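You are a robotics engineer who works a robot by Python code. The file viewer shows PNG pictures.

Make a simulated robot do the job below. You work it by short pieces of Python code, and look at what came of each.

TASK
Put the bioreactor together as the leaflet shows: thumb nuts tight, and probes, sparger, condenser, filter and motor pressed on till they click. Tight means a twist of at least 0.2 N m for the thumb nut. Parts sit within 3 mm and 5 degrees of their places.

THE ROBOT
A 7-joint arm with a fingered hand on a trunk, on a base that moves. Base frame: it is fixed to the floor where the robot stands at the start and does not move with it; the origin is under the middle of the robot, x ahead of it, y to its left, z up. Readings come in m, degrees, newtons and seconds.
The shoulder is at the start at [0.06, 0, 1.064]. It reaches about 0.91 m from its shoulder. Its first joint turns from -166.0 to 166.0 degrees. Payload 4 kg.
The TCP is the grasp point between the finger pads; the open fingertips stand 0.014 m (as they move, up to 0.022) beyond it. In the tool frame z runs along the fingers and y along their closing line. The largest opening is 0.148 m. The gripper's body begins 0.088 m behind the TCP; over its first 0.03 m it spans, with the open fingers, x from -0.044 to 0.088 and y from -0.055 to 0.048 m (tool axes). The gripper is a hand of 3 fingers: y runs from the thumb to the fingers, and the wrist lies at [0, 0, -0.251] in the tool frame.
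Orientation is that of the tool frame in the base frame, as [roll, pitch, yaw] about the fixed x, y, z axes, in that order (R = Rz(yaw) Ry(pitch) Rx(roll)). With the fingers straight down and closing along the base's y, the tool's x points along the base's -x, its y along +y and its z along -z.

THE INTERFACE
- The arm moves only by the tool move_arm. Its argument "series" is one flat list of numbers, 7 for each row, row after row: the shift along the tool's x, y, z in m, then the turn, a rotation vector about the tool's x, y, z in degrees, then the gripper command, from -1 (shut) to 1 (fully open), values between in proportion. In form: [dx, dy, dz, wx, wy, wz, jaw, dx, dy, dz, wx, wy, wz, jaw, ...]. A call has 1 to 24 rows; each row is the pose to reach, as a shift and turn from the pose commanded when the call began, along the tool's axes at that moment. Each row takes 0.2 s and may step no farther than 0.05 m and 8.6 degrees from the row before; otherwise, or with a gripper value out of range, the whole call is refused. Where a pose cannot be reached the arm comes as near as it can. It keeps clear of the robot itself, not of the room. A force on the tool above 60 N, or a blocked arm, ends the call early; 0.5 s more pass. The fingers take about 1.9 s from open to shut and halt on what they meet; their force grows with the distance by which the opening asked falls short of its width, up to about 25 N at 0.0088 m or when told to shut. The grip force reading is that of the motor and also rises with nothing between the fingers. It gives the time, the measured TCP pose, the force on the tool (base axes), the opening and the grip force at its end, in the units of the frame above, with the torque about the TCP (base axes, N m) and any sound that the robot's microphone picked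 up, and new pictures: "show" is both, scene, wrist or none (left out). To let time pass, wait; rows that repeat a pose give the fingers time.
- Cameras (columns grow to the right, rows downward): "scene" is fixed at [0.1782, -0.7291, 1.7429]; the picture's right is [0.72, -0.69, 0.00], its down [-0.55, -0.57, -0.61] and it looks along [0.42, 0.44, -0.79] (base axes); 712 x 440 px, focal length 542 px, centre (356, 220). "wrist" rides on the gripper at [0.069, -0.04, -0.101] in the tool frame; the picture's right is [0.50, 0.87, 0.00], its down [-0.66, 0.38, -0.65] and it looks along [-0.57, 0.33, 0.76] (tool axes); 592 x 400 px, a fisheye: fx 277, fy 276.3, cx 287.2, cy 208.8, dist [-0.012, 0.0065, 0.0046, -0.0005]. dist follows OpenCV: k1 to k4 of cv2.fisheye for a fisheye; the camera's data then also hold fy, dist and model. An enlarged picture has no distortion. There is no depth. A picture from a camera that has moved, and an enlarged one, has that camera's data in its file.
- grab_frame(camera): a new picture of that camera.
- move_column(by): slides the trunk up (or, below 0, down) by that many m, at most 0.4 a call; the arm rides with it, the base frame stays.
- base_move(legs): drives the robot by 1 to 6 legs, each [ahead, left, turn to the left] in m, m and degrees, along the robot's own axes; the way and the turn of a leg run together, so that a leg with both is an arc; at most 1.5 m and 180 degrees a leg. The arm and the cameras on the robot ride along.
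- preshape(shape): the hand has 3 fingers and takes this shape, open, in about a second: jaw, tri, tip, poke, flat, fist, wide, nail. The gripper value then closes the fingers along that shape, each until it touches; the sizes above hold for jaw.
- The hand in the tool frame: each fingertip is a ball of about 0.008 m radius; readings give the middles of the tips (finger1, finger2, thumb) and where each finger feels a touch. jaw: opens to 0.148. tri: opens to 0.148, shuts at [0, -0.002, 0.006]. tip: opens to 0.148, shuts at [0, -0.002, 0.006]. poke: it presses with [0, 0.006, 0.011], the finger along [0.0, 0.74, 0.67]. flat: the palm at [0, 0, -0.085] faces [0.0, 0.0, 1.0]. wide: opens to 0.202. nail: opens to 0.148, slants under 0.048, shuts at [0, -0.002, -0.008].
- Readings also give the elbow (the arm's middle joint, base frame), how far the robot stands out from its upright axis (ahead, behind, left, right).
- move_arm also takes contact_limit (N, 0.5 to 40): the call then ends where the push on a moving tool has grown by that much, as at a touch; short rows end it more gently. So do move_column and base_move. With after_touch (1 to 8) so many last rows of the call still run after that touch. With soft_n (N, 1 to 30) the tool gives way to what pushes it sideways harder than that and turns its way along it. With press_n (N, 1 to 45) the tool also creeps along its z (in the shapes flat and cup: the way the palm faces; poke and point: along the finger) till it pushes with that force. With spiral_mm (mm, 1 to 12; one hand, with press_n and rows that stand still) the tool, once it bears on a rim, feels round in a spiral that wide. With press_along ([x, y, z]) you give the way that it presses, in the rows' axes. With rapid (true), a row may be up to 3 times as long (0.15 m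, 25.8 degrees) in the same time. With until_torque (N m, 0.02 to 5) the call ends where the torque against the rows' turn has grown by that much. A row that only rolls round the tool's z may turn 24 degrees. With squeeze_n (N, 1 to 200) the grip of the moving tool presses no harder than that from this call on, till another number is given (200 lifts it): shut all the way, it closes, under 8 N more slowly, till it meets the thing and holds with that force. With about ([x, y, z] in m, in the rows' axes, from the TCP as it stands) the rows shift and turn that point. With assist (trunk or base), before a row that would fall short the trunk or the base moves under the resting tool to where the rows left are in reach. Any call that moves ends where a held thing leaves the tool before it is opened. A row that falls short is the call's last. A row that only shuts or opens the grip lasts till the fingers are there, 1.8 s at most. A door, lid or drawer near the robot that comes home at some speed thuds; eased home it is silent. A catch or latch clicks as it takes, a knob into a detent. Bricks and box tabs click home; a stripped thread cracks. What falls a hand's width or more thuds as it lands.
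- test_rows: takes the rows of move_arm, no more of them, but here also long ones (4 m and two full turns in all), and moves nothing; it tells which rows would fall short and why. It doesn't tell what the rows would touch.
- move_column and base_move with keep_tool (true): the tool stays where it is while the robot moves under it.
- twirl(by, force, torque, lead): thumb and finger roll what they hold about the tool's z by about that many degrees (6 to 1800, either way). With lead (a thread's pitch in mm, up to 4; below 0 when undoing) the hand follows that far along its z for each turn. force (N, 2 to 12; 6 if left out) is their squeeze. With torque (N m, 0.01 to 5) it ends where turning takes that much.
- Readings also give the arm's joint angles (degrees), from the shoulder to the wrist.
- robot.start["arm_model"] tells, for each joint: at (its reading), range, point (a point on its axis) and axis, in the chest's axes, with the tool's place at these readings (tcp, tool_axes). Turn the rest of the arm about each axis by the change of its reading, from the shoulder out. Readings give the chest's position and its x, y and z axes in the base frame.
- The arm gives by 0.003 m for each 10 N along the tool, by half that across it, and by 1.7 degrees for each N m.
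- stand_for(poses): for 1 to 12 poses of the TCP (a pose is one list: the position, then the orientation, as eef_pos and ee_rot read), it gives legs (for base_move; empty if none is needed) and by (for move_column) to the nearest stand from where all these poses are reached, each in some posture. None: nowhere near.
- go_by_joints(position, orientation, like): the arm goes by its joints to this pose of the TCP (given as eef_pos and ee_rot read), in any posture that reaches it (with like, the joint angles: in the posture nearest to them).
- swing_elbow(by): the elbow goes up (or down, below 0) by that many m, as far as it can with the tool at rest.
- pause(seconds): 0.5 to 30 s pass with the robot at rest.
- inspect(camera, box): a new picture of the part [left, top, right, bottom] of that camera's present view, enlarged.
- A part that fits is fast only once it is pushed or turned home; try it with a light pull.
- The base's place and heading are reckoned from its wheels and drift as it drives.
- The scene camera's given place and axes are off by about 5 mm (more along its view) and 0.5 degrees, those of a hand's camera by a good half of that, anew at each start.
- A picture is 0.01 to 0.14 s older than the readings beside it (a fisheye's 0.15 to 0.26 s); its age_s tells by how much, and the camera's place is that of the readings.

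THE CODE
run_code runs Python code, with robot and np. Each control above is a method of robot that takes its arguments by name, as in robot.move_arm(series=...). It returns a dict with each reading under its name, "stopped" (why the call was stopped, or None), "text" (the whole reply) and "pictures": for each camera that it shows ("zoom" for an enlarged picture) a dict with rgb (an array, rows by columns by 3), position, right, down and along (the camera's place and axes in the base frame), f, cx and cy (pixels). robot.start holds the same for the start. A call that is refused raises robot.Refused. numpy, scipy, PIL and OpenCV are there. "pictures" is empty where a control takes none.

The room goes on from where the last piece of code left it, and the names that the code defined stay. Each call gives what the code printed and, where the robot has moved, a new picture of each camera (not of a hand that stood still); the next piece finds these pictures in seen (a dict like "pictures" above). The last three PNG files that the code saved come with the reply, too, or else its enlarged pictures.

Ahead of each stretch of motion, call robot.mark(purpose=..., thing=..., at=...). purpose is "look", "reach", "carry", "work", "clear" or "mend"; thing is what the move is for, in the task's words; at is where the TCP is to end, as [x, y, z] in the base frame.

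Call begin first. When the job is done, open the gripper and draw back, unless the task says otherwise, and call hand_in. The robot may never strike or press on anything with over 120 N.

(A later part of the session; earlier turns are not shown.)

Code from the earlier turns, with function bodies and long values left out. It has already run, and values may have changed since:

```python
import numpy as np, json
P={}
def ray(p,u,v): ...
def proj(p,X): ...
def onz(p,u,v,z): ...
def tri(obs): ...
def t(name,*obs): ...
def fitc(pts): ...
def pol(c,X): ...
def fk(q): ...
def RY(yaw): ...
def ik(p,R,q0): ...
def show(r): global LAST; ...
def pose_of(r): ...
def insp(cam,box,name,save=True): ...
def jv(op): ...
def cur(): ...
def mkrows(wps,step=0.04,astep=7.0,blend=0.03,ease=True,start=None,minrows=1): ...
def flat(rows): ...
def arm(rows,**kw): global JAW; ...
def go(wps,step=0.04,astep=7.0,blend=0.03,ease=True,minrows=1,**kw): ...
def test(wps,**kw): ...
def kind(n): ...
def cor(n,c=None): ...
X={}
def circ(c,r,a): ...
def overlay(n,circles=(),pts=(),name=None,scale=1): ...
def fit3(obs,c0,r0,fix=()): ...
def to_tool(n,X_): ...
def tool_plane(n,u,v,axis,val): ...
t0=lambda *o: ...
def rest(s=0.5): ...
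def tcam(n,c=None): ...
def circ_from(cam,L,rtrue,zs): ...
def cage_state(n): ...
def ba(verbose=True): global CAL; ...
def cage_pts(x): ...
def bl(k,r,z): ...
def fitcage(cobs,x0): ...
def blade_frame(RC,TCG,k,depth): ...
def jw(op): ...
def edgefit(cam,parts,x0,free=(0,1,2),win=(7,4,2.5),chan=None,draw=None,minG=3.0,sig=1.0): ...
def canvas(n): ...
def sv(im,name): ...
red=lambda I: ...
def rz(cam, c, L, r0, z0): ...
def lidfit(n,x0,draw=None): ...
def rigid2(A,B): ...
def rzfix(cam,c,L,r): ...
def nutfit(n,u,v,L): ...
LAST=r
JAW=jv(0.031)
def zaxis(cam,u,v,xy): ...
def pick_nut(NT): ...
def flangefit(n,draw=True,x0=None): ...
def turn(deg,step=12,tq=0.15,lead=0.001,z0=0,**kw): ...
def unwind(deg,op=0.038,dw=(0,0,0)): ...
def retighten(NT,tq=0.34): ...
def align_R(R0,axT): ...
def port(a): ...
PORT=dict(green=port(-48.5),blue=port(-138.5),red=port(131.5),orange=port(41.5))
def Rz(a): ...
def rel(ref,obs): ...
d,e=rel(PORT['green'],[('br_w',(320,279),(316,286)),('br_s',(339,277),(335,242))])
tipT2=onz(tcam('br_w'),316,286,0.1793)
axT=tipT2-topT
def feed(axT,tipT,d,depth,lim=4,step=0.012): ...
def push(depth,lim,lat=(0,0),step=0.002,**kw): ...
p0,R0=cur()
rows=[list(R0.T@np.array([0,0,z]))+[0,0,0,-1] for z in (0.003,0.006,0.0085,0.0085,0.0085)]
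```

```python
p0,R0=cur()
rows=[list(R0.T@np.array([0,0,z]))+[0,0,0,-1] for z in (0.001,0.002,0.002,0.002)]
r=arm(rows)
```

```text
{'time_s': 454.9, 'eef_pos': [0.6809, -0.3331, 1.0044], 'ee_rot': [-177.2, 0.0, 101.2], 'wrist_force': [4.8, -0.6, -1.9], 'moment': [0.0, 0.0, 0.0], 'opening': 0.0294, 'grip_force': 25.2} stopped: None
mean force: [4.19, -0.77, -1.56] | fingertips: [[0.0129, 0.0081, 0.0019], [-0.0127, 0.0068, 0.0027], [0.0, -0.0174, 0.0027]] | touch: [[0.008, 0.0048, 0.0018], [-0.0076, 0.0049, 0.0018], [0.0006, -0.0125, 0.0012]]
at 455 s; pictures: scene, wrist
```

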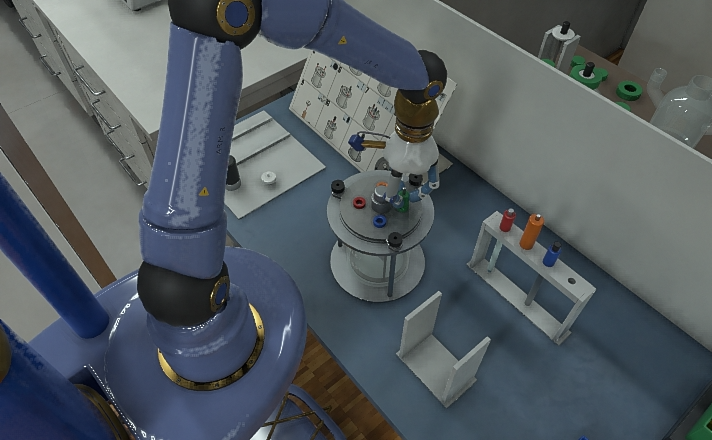

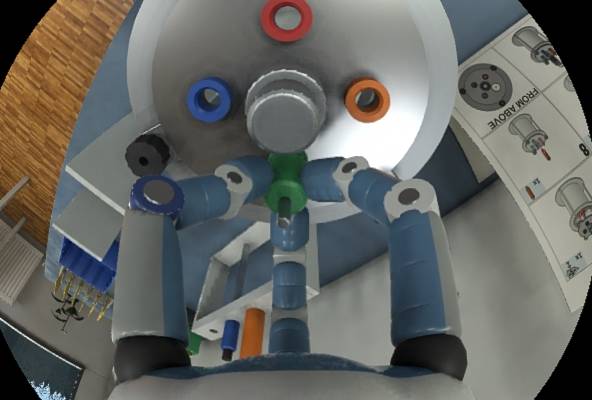

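```python
p0,R0=cur()
robot.mark(purpose='clear',thing='sparger',at=[p0[0],p0[1],1.055])
r=arm([[0,0,0.0005,0,0,0,jv(0.04)]])
p0,R0=cur()
B=X['blue']
wps=[([p0[0],p0[1],1.062],None,None),([B[0],B[1],1.062],176.6,None),([B[0],B[1],1.017],176.6,None)]
test(wps)
```

```text
{'time_s': 456.8, 'eef_pos': [0.6804, -0.3334, 1.0032], 'ee_rot': [-177.1, 0.0, 101.2], 'wrist_force': [0.0, -0.2, 0.0], 'moment': [-0.01, 0.01, -0.01], 'opening': 0.0392, 'grip_force': 0.1} stopped: None
fingertips: [[0.0227, 0.0131, 0.0048], [-0.0222, 0.0129, 0.0043], [0.0005, -0.0254, 0.0046]]
15 every row is in reach
fingertips at the last pose, as now bent (base frame): [[0.775, -0.567, 1.014], [0.819, -0.57, 1.014], [0.795, -0.607, 1.014]]
at 457 s; pictures: scene, wrist
```

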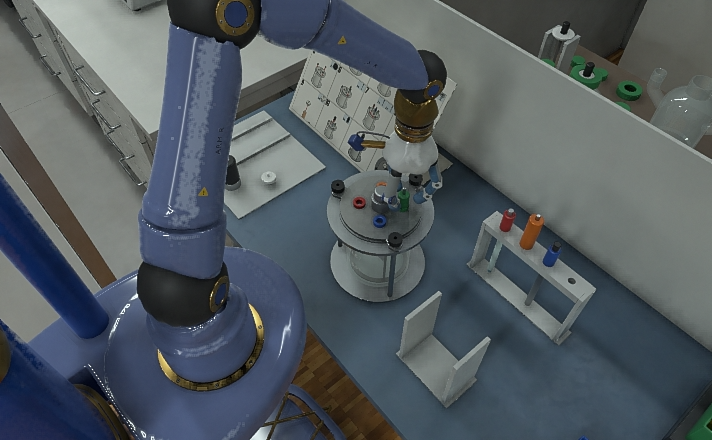

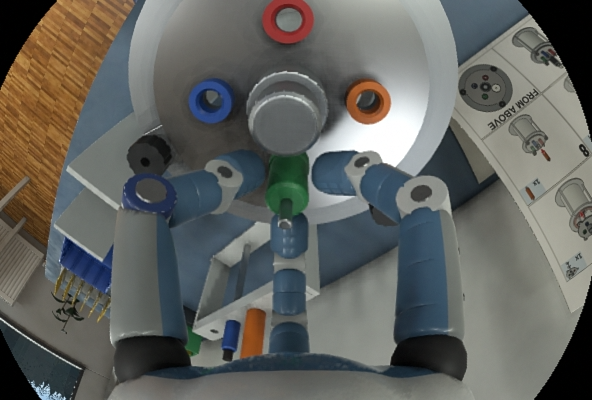

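```python
robot.mark(purpose='reach',thing='blue probe',at=[B[0],B[1],0.976])
r=go(wps,blend=0.025)
rest()
insp('wrist',[215,100,365,250],'b_h_w')
insp('scene',[490,200,600,310],'b_h_s')
for n in ['b_h_w','b_h_s']:
    c=cor(n);print(n,proj(c,[B,[B[0],B[1],0.977],[B[0],B[1],0.939],[B[0],B[1],0.787]]).round(1), P[n]['rgb'].shape)
```

```text
{'time_s': 460.3, 'eef_pos': [0.796, -0.5802, 1.0202], 'ee_rot': [-179.7, -0.3, 176.5], 'wrist_force': [-0.2, 0.2, -0.7], 'moment': [-0.02, -0.02, -0.02], 'opening': 0.0401, 'grip_force': 0.1} stopped: None
fingertips: [[0.0234, 0.0144, 0.0063], [-0.0236, 0.0148, 0.0061], [-0.0007, -0.0281, 0.0066]]
{'time_s': 460.8, 'eef_pos': [0.7962, -0.5802, 1.0197], 'ee_rot': [-179.8, -0.1, 176.4], 'wrist_force': [0.2, -0.4, -0.1], 'moment': [-0.02, -0.01, 0.0], 'opening': 0.0401, 'grip_force': 0.0} stopped: None
['fingertips: [[0.0234, 0.0144, 0.0063], [-0.0236, 0.0148, 0.0061], [-0.0007, -0.0281, 0.0066]]']
b_h_w [[275.9 284.3]
 [276.7 230.3]
 [278.1 132.1]
 [280.9 -75.1]] (592, 592, 3)
b_h_s [[405.2 177.1]
 [394.  199.2]
 [369.  248.1]
 [283.  416.9]] (440, 712, 3)
at 461 s; pictures: scene, wrist, b_h_w.png, b_h_s.png
```

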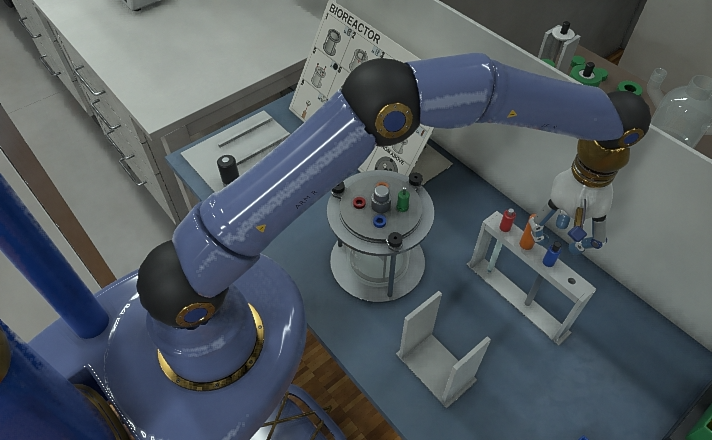

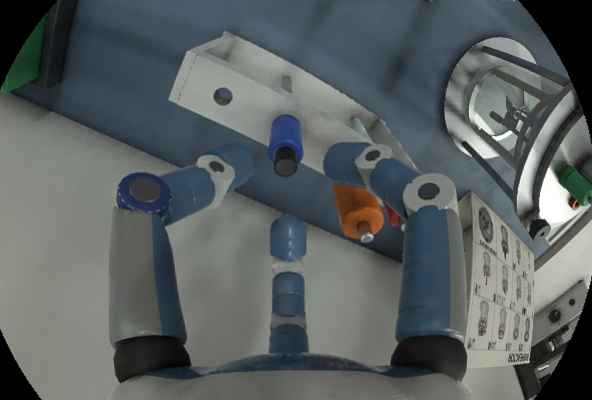

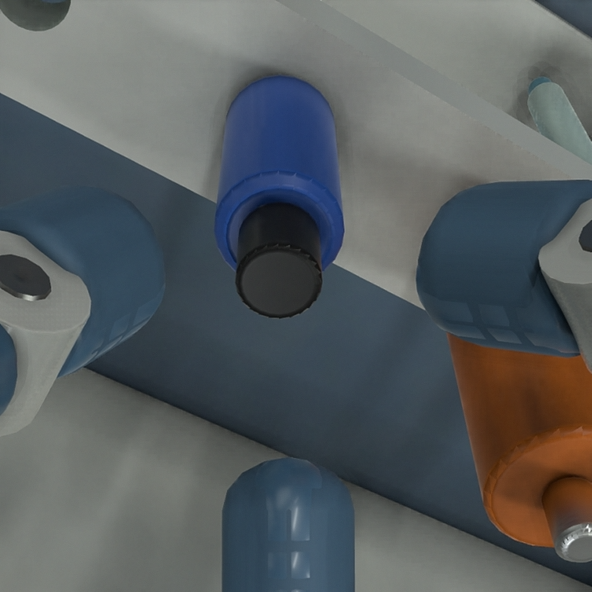

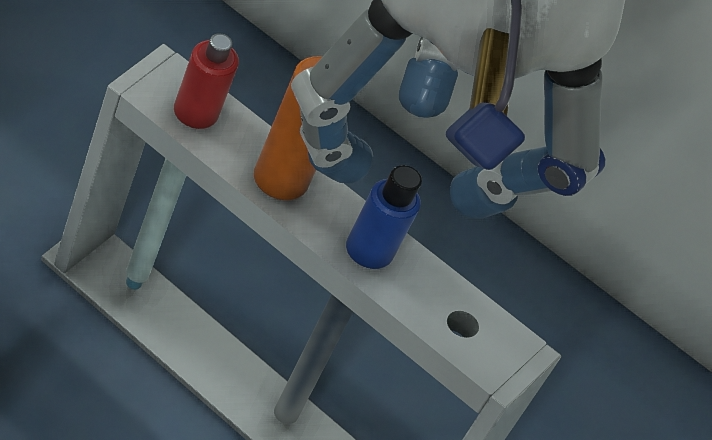

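```python
c=tcam('b_h_w');p0,R0=cur()
zc=p0[2]-0.9933
capT=onz(c,279,282,zc);headT=onz(c,280,231,p0[2]-0.977)
print('cap',capT.round(4),'head',headT.round(4))
ctr=(capT+headT)/2-[0.0007,0,0]
tgt=p0+R0@np.array([ctr[0],ctr[1],0]);tgt[2]=0.971
print(tgt)
robot.mark(purpose='reach',thing='blue probe',at=list(tgt))
r=go([(tgt,176.6,None)],step=0.02)
r=arm([[0,0,0,0,0,0,-1]],squeeze_n=18)
rest()
insp('wrist',[215,40,365,230],'b_g_w')
insp('scene',[490,200,610,330],'b_g_s')
```

```text
cap [ 0.0016 -0.002   0.0264] head [ 0.0011 -0.0016  0.0427]
[ 0.7954 -0.582   0.971 ]
{'time_s': 462.1, 'eef_pos': [0.796, -0.5808, 0.9713], 'ee_rot': [179.8, 0.0, 177.0], 'wrist_force': [-0.2, 0.2, 0.7], 'moment': [-0.01, 0.02, -0.04], 'opening': 0.0401, 'grip_force': 0.0} stopped: None
fingertips: [[0.0234, 0.0144, 0.0063], [-0.0236, 0.0148, 0.0061], [-0.0007, -0.0281, 0.0066]]
{'time_s': 463.6, 'eef_pos': [0.796, -0.581, 0.9711], 'ee_rot': [179.7, 0.0, 176.9], 'wrist_force': [-0.1, -0.6, -1.2], 'moment': [0.02, -0.02, 0.03], 'opening': 0.0171, 'grip_force': 12.4} stopped: None
mean force: [-0.1, -0.1, 0.38] | fingertips: [[0.0117, 0.0063, 0.0051], [-0.0147, 0.0083, 0.0061], [-0.0001, -0.0167, 0.0056]] | touch: [[0.008, 0.0032, 0.0047], [-0.0099, 0.0054, 0.0055], [-0.0011, -0.0118, 0.0054]]
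{'time_s': 464.1, 'eef_pos': [0.7961, -0.581, 0.971], 'ee_rot': [179.7, 0.0, 176.9], 'wrist_force': [-0.3, -0.5, -0.3], 'moment': [-0.03, -0.02, 0.02], 'opening': 0.0176, 'grip_force': 12.6} stopped: None
['fingertips: [[0.0117, 0.0063, 0.0051], [-0.012, 0.0079, 0.0061], [0.0, -0.0166, 0.0054]]', 'touch: [[0.0077, 0.0044, 0.0052], [-0.0092, 0.0054, 0.0055], [-0.0013, -0.012, 0.0051]]']
at 464 s; pictures: scene, wrist, b_g_w.png, b_g_s.png
```

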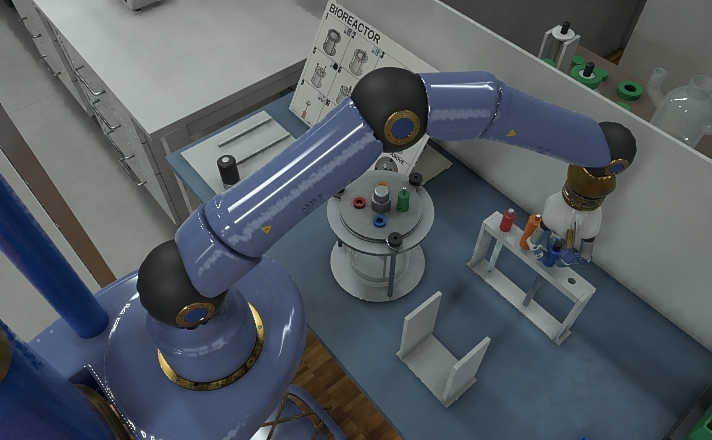

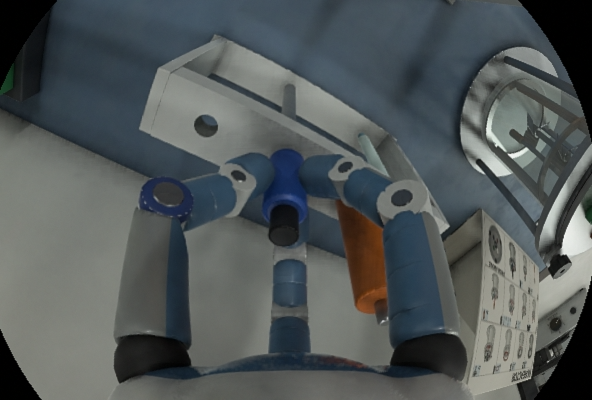

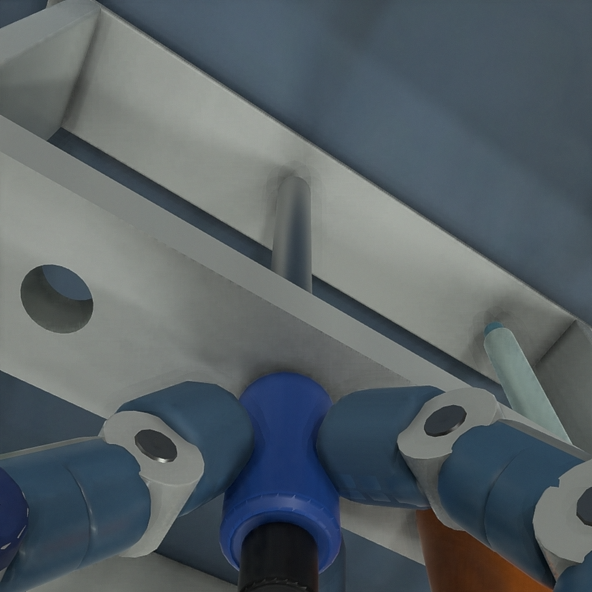

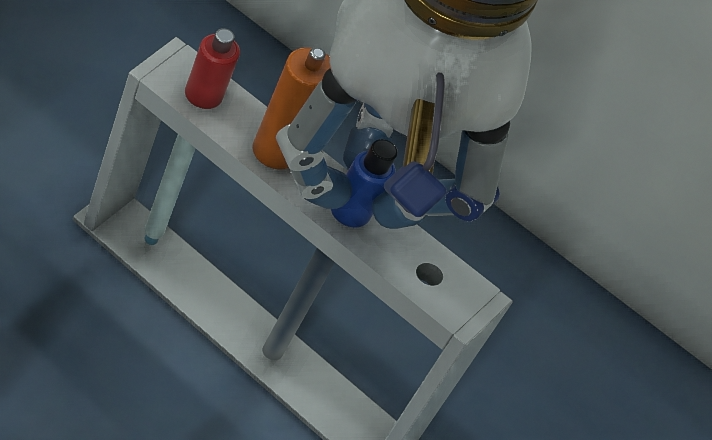

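```python
insp('wrist',[255,190,315,250],'b_g_w2')
insp('wrist',[265,70,315,120],'b_g_w3')
p0,R0=cur()
T,e=tri([(cor('b_g_w'),295,190),(cor('b_g_s'),274,350)]);print(T,e,to_tool('b_g_w',T))
c=tcam('b_g_w')
for z in (0.789,0.793,0.797): print(z,onz(c,295,190,p0[2]-z).round(4))
print(onz(c,281,540,p0[2]-0.977).round(4))
```

```text
[ 0.7896 -0.5814  0.7979] [0.7, 0.7] [ 0.0065 -0.0017  0.1731]
0.789 [0.0048 0.0006 0.182 ]
0.793 [0.0058 0.     0.178 ]
0.797 [ 0.0067 -0.0006  0.174 ]
[-0.0013 -0.0005 -0.006 ]
at 464 s; pictures: b_g_w2.png, b_g_w3.png
```

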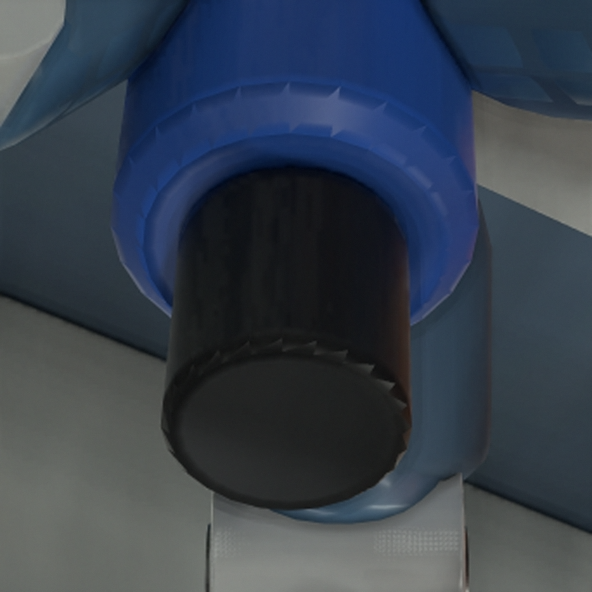

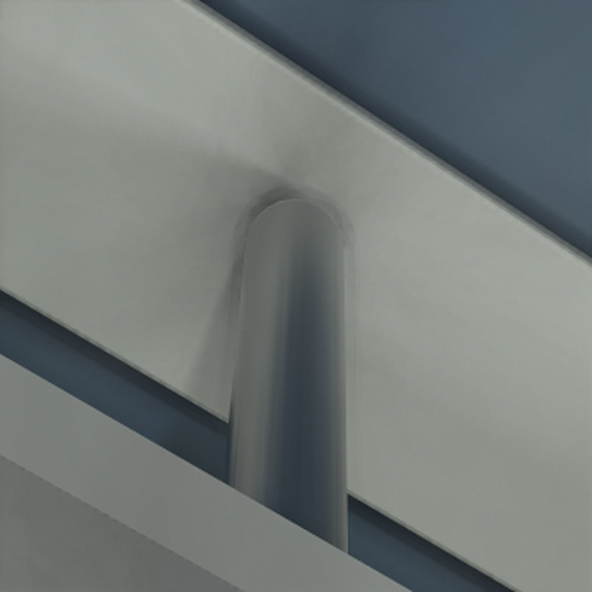

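```python
p0,R0=cur()
topT=onz(tcam('b_g_w2'),287,430,p0[2]-0.9933);tipT=onz(tcam('b_g_w3'),293,246,p0[2]-0.789)
axT=(tipT-topT)/np.linalg.norm(tipT-topT);print(topT.round(4),tipT.round(4),axT.round(4))
R1=align_R(R0,axT)
# keep the shaft where it passes the plate hole
hT=topT+axT*((p0[2]-0.935)-topT[2])/axT[2];hole=p0+R0@hT;print('hole',hole.round(4))
p1=hole-R1@hT
robot.mark(purpose='carry',thing='blue probe',at=[PORT['blue'][0],PORT['blue'][1],1.171])
r=go([(p1+[0,0,0.012],R1,None),(p1+[0,0,0.10],R1,None)],step=0.02,astep=1.5,blend=0.005,contact_limit=None) if False else None
rows=mkrows([(p1+[0,0,0.012],R1,None),(p1+[0,0,0.105],R1,None)],step=0.02,astep=1.5,blend=0.004)
r=arm(rows)
```

```text
[-0.0015 -0.0009 -0.0223] [0.0041 0.0005 0.182 ] [0.0273 0.0069 0.9996]
hole [ 0.796  -0.5813  0.935 ]
{'time_s': 465.9, 'eef_pos': [0.7938, -0.5835, 1.0761], 'ee_rot': [-179.2, 1.7, 177.0], 'wrist_force': [-0.3, -0.3, -0.2], 'moment': [-0.02, 0.02, 0.01], 'opening': 0.0174, 'grip_force': 18.2} stopped: None
fingertips: [[0.0117, 0.0063, 0.0051], [-0.0124, 0.0089, 0.007], [0.0003, -0.0157, 0.0059]] | touch: [[0.0079, 0.0042, 0.0058], [-0.0098, 0.0046, 0.0062], [-0.0009, -0.0125, 0.005]]
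at 466 s; pictures: scene, wrist
```

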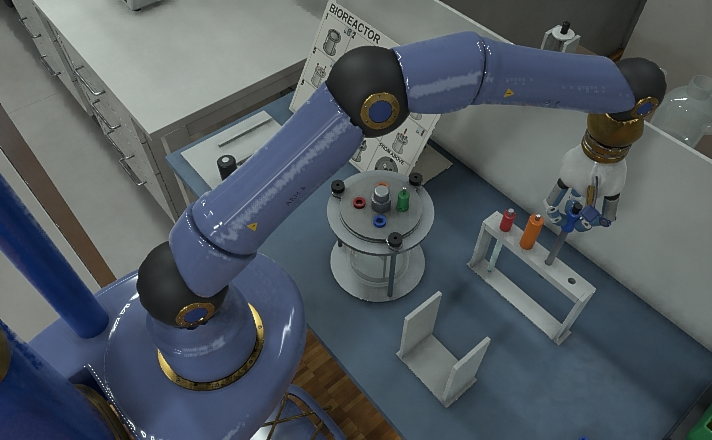

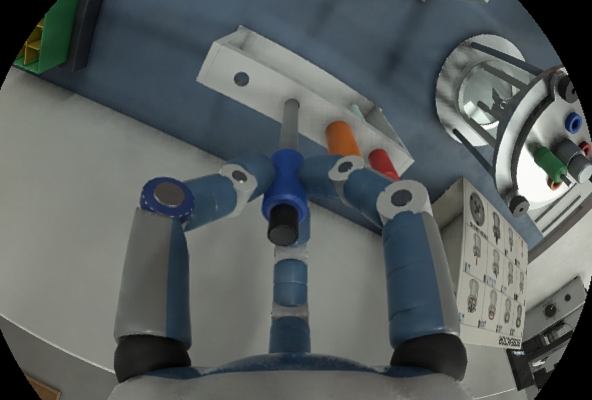

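```python
p0,R0=cur()
tip0=p0+R0@tipT;print(tip0)
Rb=align_R(RY(123.5),axT);Rm=align_R(RY(160),axT)
Pb=PORT['blue']
def at(tip,R): return np.array(tip)-R@tipT
wps=[(p0+[0,0,0.985-tip0[2]],None,None),(at([0.735,-0.545,1.012],Rm),Rm,None),(at([Pb[0],Pb[1],1.012],Rb),Rb,None),(at([Pb[0],Pb[1],0.9885],Rb),Rb,None)]
test(wps,step=0.03,blend=0.02)
r=go(wps,step=0.03,blend=0.02)
print(r['joint angles'])
rest()
insp('wrist',[245,55,335,145],'b_p_w')
insp('scene',[350,185,410,245],'b_p_s')
p0,R0=cur();print(p0+R0@tipT)
for n in ['b_p_w','b_p_s']:
    print(n,proj(cor(n),[Pb,p0+R0@tipT]).round(1))
```

```text
[ 0.795  -0.5856  0.8941]
16 every row is in reach
fingertips at the last pose, as now bent (base frame): [[0.624, -0.312, 1.165], [0.64, -0.332, 1.165], [0.612, -0.335, 1.165]]
{'time_s': 469.6, 'eef_pos': [0.6233, -0.3254, 1.1699], 'ee_rot': [-179.6, 1.4, 123.6], 'wrist_force': [-0.2, 0.2, -1.9], 'moment': [0.02, 0.02, 0.0], 'opening': 0.0175, 'grip_force': 18.1} stopped: None
fingertips: [[0.0117, 0.0063, 0.0051], [-0.0125, 0.0093, 0.005], [0.0003, -0.0157, 0.0046]] | touch: [[0.0081, 0.0039, 0.0045], [-0.0094, 0.0053, 0.0047], [-0.0011, -0.0127, 0.0053]]
[-18.9, -0.9, -18.8, 108.6, -1.8, 71.9, -32.8]
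{'time_s': 470.1, 'eef_pos': [0.6232, -0.3253, 1.17], 'ee_rot': [-179.6, 1.4, 123.6], 'wrist_force': [0.5, -0.2, -1.1], 'moment': [-0.01, 0.0, -0.01], 'opening': 0.0175, 'grip_force': 18.0} stopped: None
['fingertips: [[0.0117, 0.0063, 0.0051], [-0.0125, 0.0093, 0.005], [0.0003, -0.0157, 0.0046]]', 'touch: [[0.0071, 0.0046, 0.0054], [-0.009, 0.0055, 0.0051], [-0.0011, -0.0114, 0.0049]]']
[ 0.6228 -0.326   0.988 ]
b_p_w [[282.7 224.2]
 [297.1 237.2]]
b_p_s [[349.9 258.2]
 [342.8 219.2]]
at 470 s; pictures: scene, wrist, b_p_w.png, b_p_s.png
```

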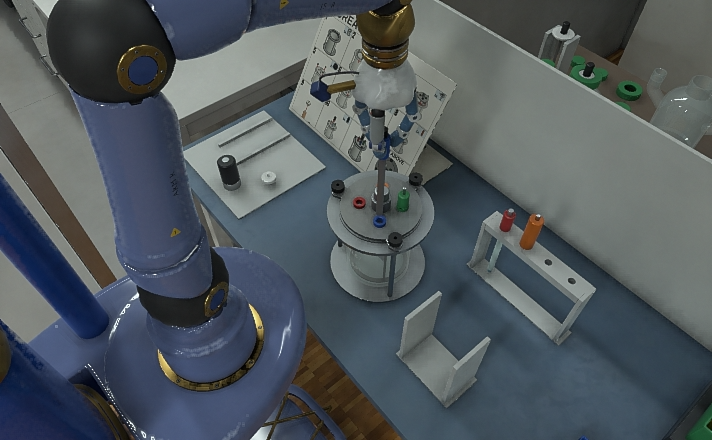

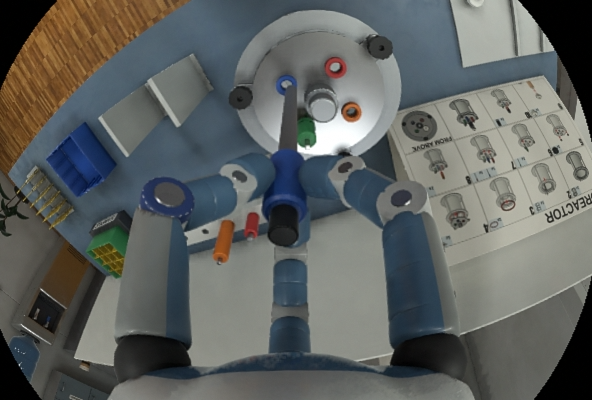

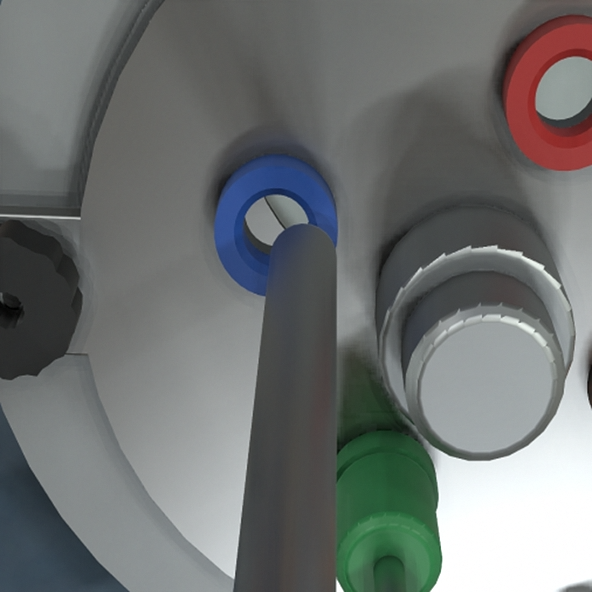

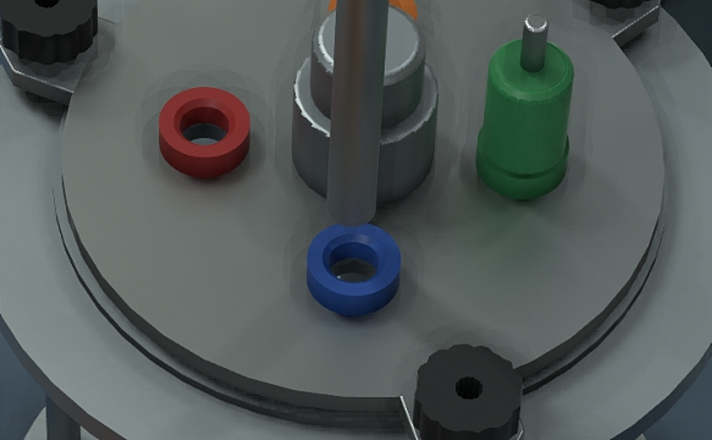

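```python
d,e=rel(Pb,[('b_p_w',(276.5,230),(303.5,256)),('b_p_s',(354,257),(351.5,209))]);print(d.round(4),e)
print(onz(tcam('b_p_w'),303.5,256,0.182).round(4),tipT.round(4))
for n,uv in [('b_p_w',(276.5,230)),('b_p_s',(354,257))]: print(onz(cor(n),*uv,0.9755).round(4))
```

```text
[0.0029 0.0042 0.0125] [0.1, 0.1]
[0.0038 0.0028 0.182 ] [0.0041 0.0005 0.182 ]
[ 0.6231 -0.3306  0.9755]
[ 0.6237 -0.3296  0.9755]
at 470 s; pictures: none, as the robot has not moved
```

```python
tipT=onz(tcam('b_p_w'),303.5,256,0.182);axT=(tipT-topT)/np.linalg.norm(tipT-topT)
robot.mark(purpose='carry',thing='blue probe',at=[Pb[0],Pb[1],1.025])
r=feed(axT,tipT,d,0.145)
insp('wrist',[215,70,365,250],'b_f_w')
insp('scene',[350,170,410,245],'b_f_s')
```

```text
{'time_s': 474.6, 'eef_pos': [0.6245, -0.3289, 1.0858], 'ee_rot': [-179.1, 1.4, 123.6], 'wrist_force': [0.7, 0.1, -3.4], 'moment': [0.03, -0.03, -0.01], 'opening': 0.0175, 'grip_force': 17.8} stopped: stopped in row 10: the force on the tool changed by as much as was asked; the commanded pose now lies on the row's line, as far along as the tool got
fingertips: [[0.0117, 0.0063, 0.0051], [-0.0127, 0.0082, 0.0053], [0.0003, -0.0157, 0.0046]] | touch: [[0.0078, 0.004, 0.0051], [-0.0083, 0.0048, 0.0055], [-0.001, -0.0121, 0.0051]] | stopped in row 10: the force on the tool changed by as much as was asked; the commanded pose now lies on the row's line, as far along as the tool got
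at 475 s; pictures: scene, wrist, b_f_w.png, b_f_s.png
```

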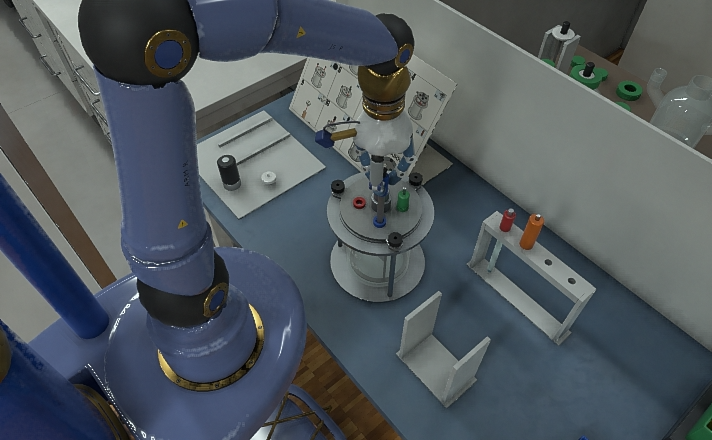

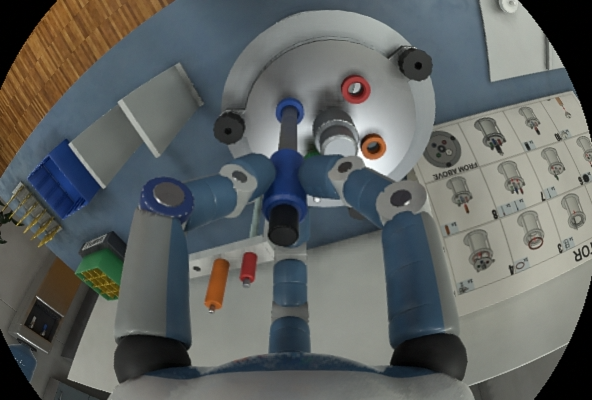

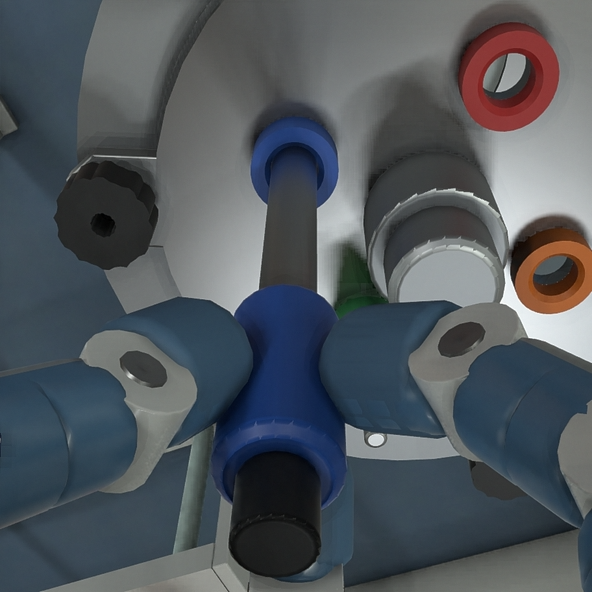

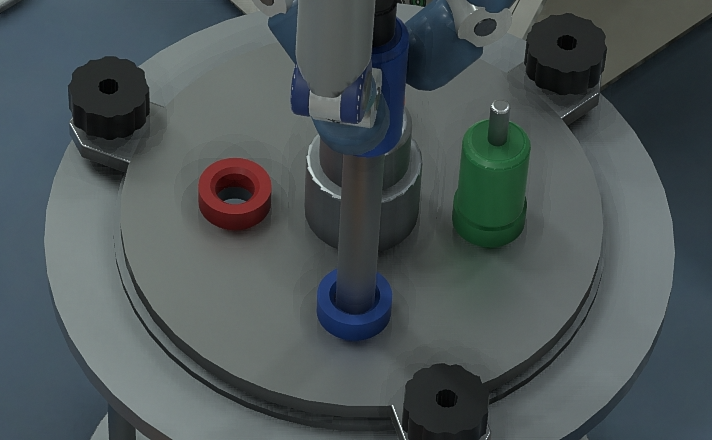

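```python
p0,R0=cur();c=tcam('b_f_w')
top=onz(c,275,545,-0.0223);pt=onz(c,295,168,p0[2]-0.9755);print(top.round(4),pt.round(4))
a=(pt-top)/np.linalg.norm(pt-top);print('axis world',(R0@a).round(4),'top',(p0+R0@top).round(4),'port',(p0+R0@pt).round(4))
print(LAST['joint angles'])
print(onz(cor('b_f_s'),354,295,0.9755).round(4), zaxis(cor('b_f_s'),362,160,[0.6233,-0.33]))
insp('scene',[335,215,420,300],'b_f_s2')
```

```text
[-0.0009 -0.0014 -0.0223] [0.0034 0.0006 0.1103]
axis world [-0.0054  0.0065 -1.    ] top [ 0.6239 -0.3298  1.1081] port [ 0.6231 -0.3289  0.9755]
[-17.6, 4.1, -18.8, 118.8, -0.4, 57.2, -34.4]
[ 0.6233 -0.3299  0.9755] (np.float64(1.0392), 0.1)
at 475 s; pictures: b_f_s2.png
```

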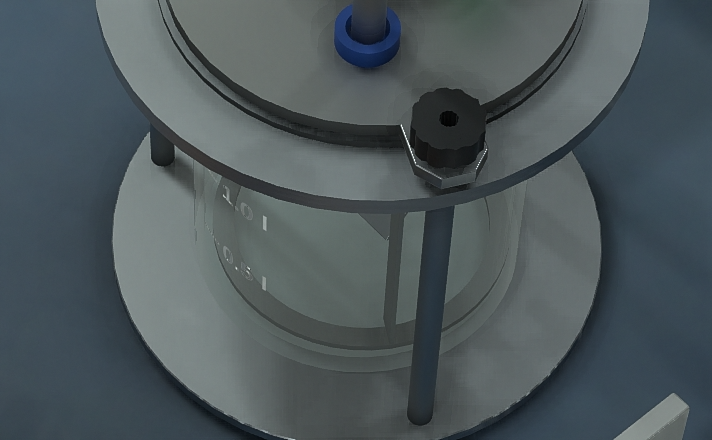

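```python
p0,R0=cur()
r=push(p0[2]-1.024,7,lat=(-0.0003,0.0004),step=0.008)
```

```text
{'time_s': 475.6, 'eef_pos': [0.6246, -0.3291, 1.0846], 'ee_rot': [-179.1, 1.4, 123.6], 'wrist_force': [0.4, -0.1, -6.7], 'moment': [0.05, -0.01, 0.0], 'opening': 0.0172, 'grip_force': 17.9} stopped: stopped in row 2: the force on the tool changed by as much as was asked; the commanded pose now lies on the row's line, as far along as the tool got
fingertips: [[0.0117, 0.0063, 0.0051], [-0.0123, 0.0079, 0.0048], [0.0003, -0.0157, 0.0046]] | touch: [[0.008, 0.0045, 0.0061], [-0.0088, 0.0053, 0.0048], [-0.0013, -0.0118, 0.0048]] | stopped in row 2: the force on the tool changed by as much as was asked; the commanded pose now lies on the row's line, as far along as the tool got
at 476 s; pictures: scene, wrist
```

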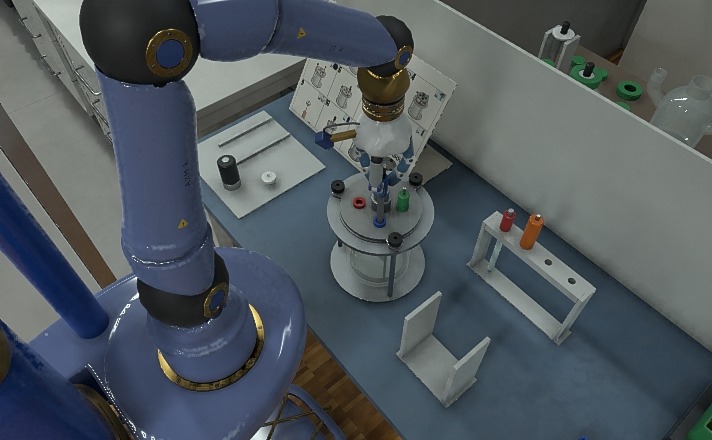

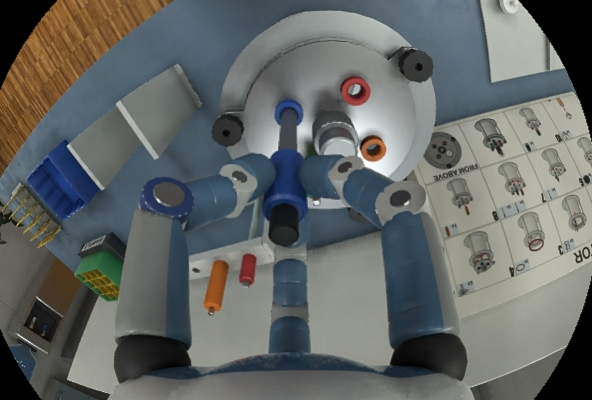

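```python
r=rest(1.0);print(r['mean force'],r['text'])
insp('scene',[355,165,415,235],'b_j_s')
insp('wrist',[255,90,325,160],'b_j_w')
insp('wrist',[255,190,315,250],'b_j_w2')
```

```text
{'time_s': 476.6, 'eef_pos': [0.6248, -0.3291, 1.0846], 'ee_rot': [-179.1, 1.4, 123.6], 'wrist_force': [-0.2, -0.4, -7.4], 'moment': [0.04, -0.06, 0.02], 'opening': 0.0178, 'grip_force': 18.3} stopped: None
['fingertips: [[0.0117, 0.0063, 0.0051], [-0.0123, 0.0079, 0.0048], [0.0003, -0.0157, 0.0046]]', 'touch: [[0.0072, 0.0041, 0.0051], [-0.0076, 0.0042, 0.0045], [-0.0014, -0.0117, 0.0051]]']
[-0.21, 0.56, -7.5] time_s: 476.6
eef_pos: [0.6248, -0.3291, 1.0846]
ee_rot: [-179.1, 1.4, 123.6]
wrist_force: [-0.2, -0.4, -7.4]
mean force: [-0.21, 0.56, -7.5]
moment: [0.04, -0.06, 0.02]
opening: 0.0178
grip_force: 18.3
shape: tip
fingertips: [[0.0117, 0.0063, 0.0051], [-0.0123, 0.0079, 0.0048], [0.0003, -0.0157, 0.0046]]
touch: [[0.0072, 0.0041, 0.0051], [-0.0076, 0.0042, 0.0045], [-0.0014, -0.0117, 0.0051]]
joint angles: [-17.5, 4.3, -18.7, 119.2, -0.3, 56.7, -34.4]
elbow: [0.328, -0.3124, 1.4808]
trunk travel left (down, up): [-0.583, 0.007]
robot x, y, heading: [0.207, -0.3219, -0.3]
stands out: [0.468, 0.346, 0.312, 0.31]
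chest position: [0.2131, -0.3196, 1.148]
chest axes: [[1.0, 0.0005, -0.0004], [-0.0005, 1.0, -0.0001], [0.0004, 0.0001, 1.0]]
at 477 s; pictures: scene, wrist, b_j_s.png, b_j_w.png, b_j_w2.png
```

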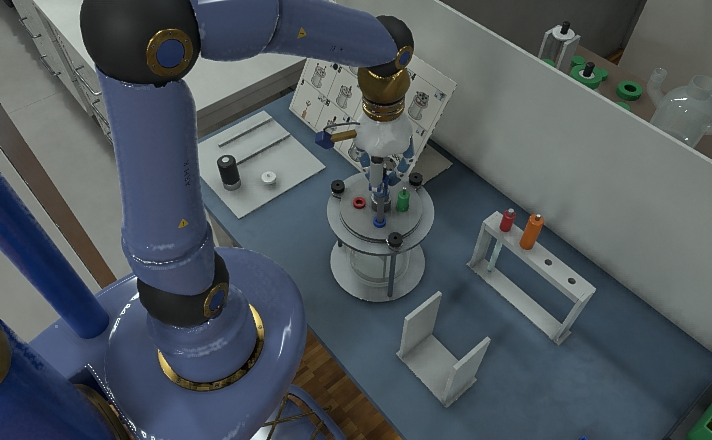

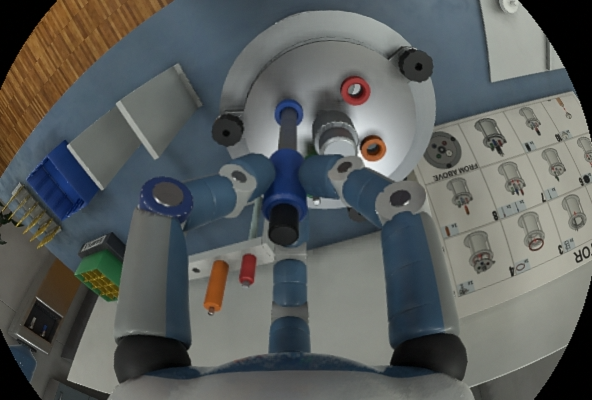

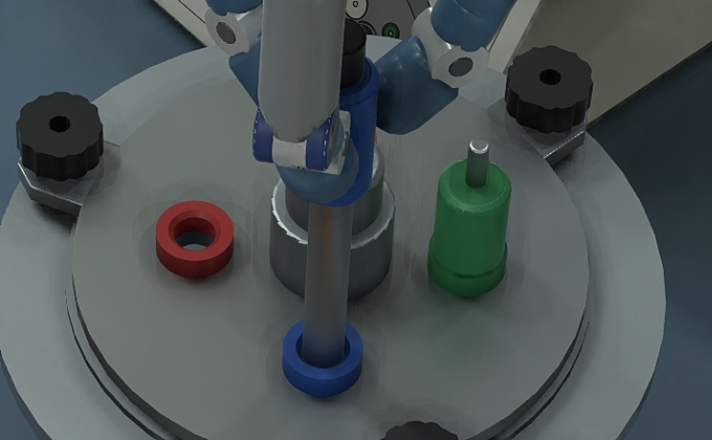

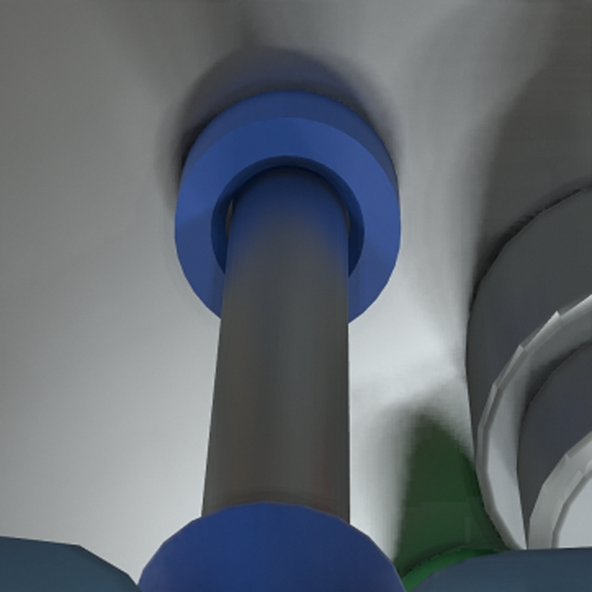

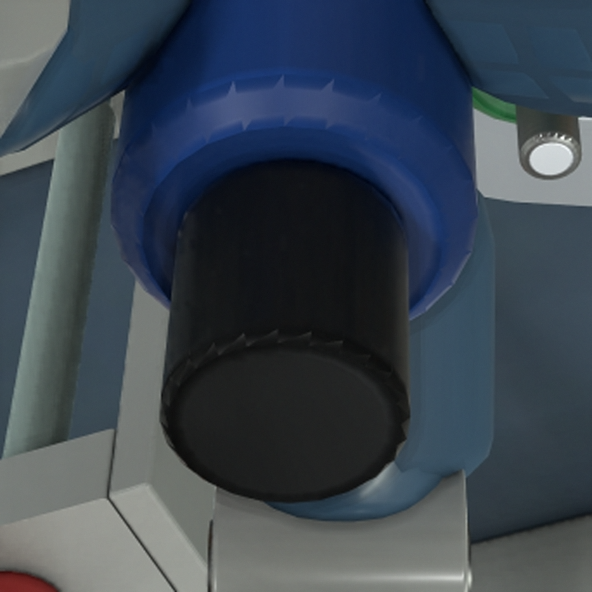

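```python
print(list(P.keys()))
import os;print(sorted(os.listdir('.'))[:400])
insp('scene',[330,215,430,305],'b_j_s3')
```

```text
['w_tray', 'w_ves', 'w_lid', 'tray', 'lid', 'ves', 'rack', 'baf', 'w_above', 'ves2', 'gask', 'stand', 'hand0', 'baf2', 'l7', 's0', 'w_body', 'w_floor', 's_body', 'a_lid', 'a_ves', 'a_rack', 'b_ves', 'b_cage', 'b_rack', 'b_lid', 'b_hand', 'c_hand', 'c_cage', 'c_full', 'c_sc', 'b_full', 'd_s', 'd_cage', 'e_s', 'e_cage', 'f_cage', 'f_s', 'f_cage2', 'g_cage', 'g_s', 'g_th', 'g_f1', 'g_s2', 'h_cage', 'h_s', 'i_s', 'j_s', 'j_cage', 'k_cage', 'full', 'k_th', 'k_f1', 'k_f2', 'l_cage', 'm_cage', 'n_cage', 'n_s', 'o_s', 'o_cage', 'q_cage', 'q_s', 'r_cage', 'r_s', 's_cage', 's_s', 't_cage', 't_s', 'u_cage', 'u_s', 'u_tray', 'u_groove', 'v_gask', 'v_s', 'v_leaf', 'v_leaf2', 'v_tray', 'x_gask', 'x_nuts', 'x_nutC', 'y_gask', 'y_s', 'z_gask', 'z_gask2', 'z_s', 'aa_gask', 'aa_s', 'ab_gask', 'ab_s', 'ac_gask', 'ac_s', 'ac_far', 'ac_near', 'ad_lid', 'ad_s', 'ad_hub', 'ad_rack', 'ae_lid', 'af_lid', 'af_s', 'ag_lid', 'ah_lid', 'ah_s', 'ai_lid', 'ai_s', 'ai_l', 'ai_r', 'aj_s', 'aj_l', 'aj_r', 'ak_s', 'al_s', 'al_lid', 'am_nut', 'am_s', 'an_nut', 'an_s', 'ao_nut', 'ao_s', 'ao_big', 'ap_nut', 'ap_big', 'aq_nut', 'aq_big', 'aq_s', 'ar_nut', 'ar_s', 'as_nut', 'as_big', 'at_nut', 'at_big', 'au_s', 'au_n', 'au_nut', 'au_big', 'av_s', 'av_s2', 'aw_s', 'ax_nut', 'ax_s', 'ay_nut', 'az_nut', 'az_big', 'ba_nut', 'ba_big', 'bb_nut', 'bb_big', 'bb_s', 'bc_s', 'bd_s', 'bd_big', 'bd_nut', 'be_s', 'bf_s', 'bg_nut', 'bg_s', 'bg_motor', 'bh_nut', 'bh_big', 'bi_big', 'bi_nut', 'bj_big', 'bj_nut', 'bj_s', 'bk_s', 'bl_nut', 'bm_nut', 'bn_s', 'bn_s2', 'bn_w', 'bo_g', 'bo_s', 'bp_g', 'bp_s', 'bp_tip', 'bq_g', 'bq_s', 'br_w', 'br_s', 'br_g', 'bs_g', 'bs_s', 'bt_g', 'bt_s', 'b_h_w', 'b_h_s',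 'b_g_w', 'b_g_s', 'b_g_w2', 'b_g_w3', 'b_p_w', 'b_p_s', 'b_f_w', 'b_f_s', 'b_f_s2', 'b_j_s', 'b_j_w', 'b_j_w2']
['.link', '.mark', '.new', '.shown', 'a_lid.png', 'a_rack.png', 'a_ves.png', 'aa_gask.png', 'aa_s.png', 'ab_s.png', 'ac_far.png', 'ac_gask.png', 'ac_near.png', 'ac_s.png', 'ad_hub.png', 'ad_lid.png', 'ad_rack.png', 'ad_s.png', 'ae_lid.png', 'af_s.png', 'ah_s.png', 'ai_s.png', 'aj_s.png', 'ak_s.png', 'al_lid.png', 'al_s.png', 'am_nut.png', 'am_s.png', 'an_nut.png', 'an_s.png', 'ao_nut.png', 'ao_s.png', 'ap_nut.png', 'aq_nut.png', 'aq_s.png', 'ar_nut.png', 'ar_s.png', 'as_nut.png', 'at_nut.png', 'au_n.png', 'au_nut.png', 'au_s.png', 'av_s.png', 'av_s2.png', 'aw_s.png', 'ax_nut.png', 'ax_s.png', 'ay_nut.png', 'az_nut.png', 'b_cage.png', 'b_f_s.png', 'b_f_s2.png', 'b_f_w.png', 'b_g_s.png', 'b_g_w.png', 'b_g_w2.png', 'b_g_w3.png', 'b_h_s.png', 'b_h_w.png', 'b_hand.png', 'b_j_s.png', 'b_j_w.png', 'b_j_w2.png', 'b_lid.png', 'b_p_s.png', 'b_p_w.png', 'b_rack.png', 'b_ves.png', 'ba_nut.png', 'baf.png', 'baf2.png', 'bb_nut.png', 'bb_s.png', 'bc_s.png', 'bd_nut.png', 'bd_s.png', 'be_s.png', 'bf_s.png', 'bg_motor.png', 'bg_nut.png', 'bg_s.png', 'bh_nut.png', 'bi_nut.png', 'bj_nut.png', 'bj_s.png', 'bk_s.png', 'bl_nut.png', 'bm_nut.png', 'bn_s.png', 'bn_s2.png', 'bn_w.png', 'bo_g.png', 'bo_s.png', 'bp_g.png', 'bp_s.png', 'bp_tip.png', 'bq_g.png', 'bq_s.png', 'br_g.png', 'br_s.png', 'br_w.png', 'bs_g.png', 'bs_s.png', 'bt_g.png', 'bt_s.png', 'c_cage.png', 'c_hand.png', 'd_cage.png', 'd_s.png', 'diff.png', 'e_cage.png', 'e_s.png', 'ears.png', 'f_cage.png', 'f_s.png', 'fit.png', 'fit0.png', 'g_cage.png', 'g_f1.png', 'g_s.png', 'g_s2.png', 'g_th.png', 'gask.png', 'h_cage.png', 'h_s.png', 'hand0.png', 'i_s.png', 'j_cage.png', 'j_s.png', 'k_cage.png', 'k_f1.png', 'k_f2.png', 'k_th.png',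 'l1.png', 'l2.png', 'l3.png', 'l4.png', 'l5.png', 'l6.png', 'l7.png', 'l_cage.png', 'leaf.png', 'lid.png', 'm_cage.png', 'n_cage.png', 'n_s.png', 'now.json', 'o_cage.png', 'o_s.png', 'ov_f_cage.png', 'ov_f_cage2.png', 'ov_f_s.png', 'ov_g_f1.png', 'ov_g_s2.png', 'ov_g_th.png', 'ov_s_cage.png', 'ov_s_s.png', 'ov_u_cage.png', 'pics', 'printed.txt', 'q_cage.png', 'q_s.png', 'r_cage.png', 'r_s.png', 'rack.png', 's_body.png', 's_cage.png', 's_s.png', 'stand.png', 't_cage.png', 't_s.png', 'tray.png', 'u_cage.png', 'u_groove.png', 'u_s.png', 'u_tray.png', 'v_gask.png', 'v_leaf.png', 'v_leaf2.png', 'v_s.png', 'v_tray.png', 'ves.png', 'ves2.png', 'w2_gask.png', 'w_above.png', 'w_body.png', 'w_floor.png', 'w_lid.png', 'w_tray.png', 'w_ves.png', 'x_nutC.png', 'x_nuts.png', 'y_gask.png', 'y_s.png', 'z_gask.png', 'z_gask2.png', 'z_s.png']
at 477 s; pictures: b_j_s3.png
```

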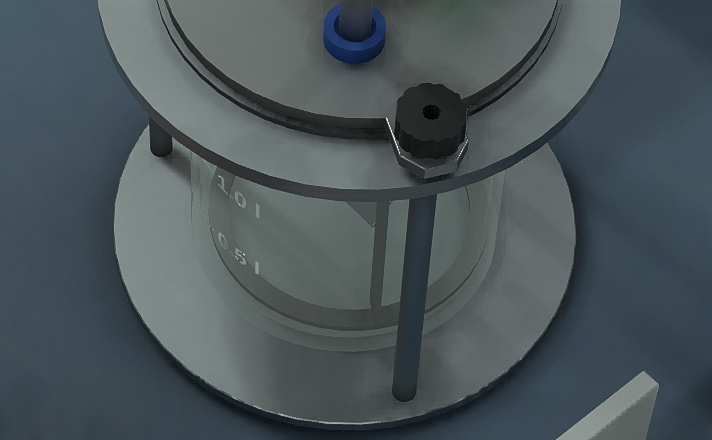

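```python
from PIL import Image
ims=[Image.fromarray(np.asarray(P[n]['rgb']).astype('uint8')) for n in ['lid','af_s','ah_s','b_lid']]
W=sum(i.width for i in ims[:2]);c=Image.new('RGB',(1424,1040))
c.paste(ims[0],(0,0));c.paste(ims[1],(712,0));c.paste(ims[2],(0,440));c.paste(ims[3],(712,440));c.save('rev1.png')
ims=[Image.fromarray(np.asarray(P[n]['rgb']).astype('uint8')) for n in ['v_leaf','v_leaf2','br_w','bs_g']]
c=Image.new('RGB',(1184,1184))
for k,i in enumerate(ims): c.paste(i,(592*(k%2),592*(k//2)))
c.save('rev2.png')
```

```text
at 477 s; pictures: rev1.png, rev2.png
```

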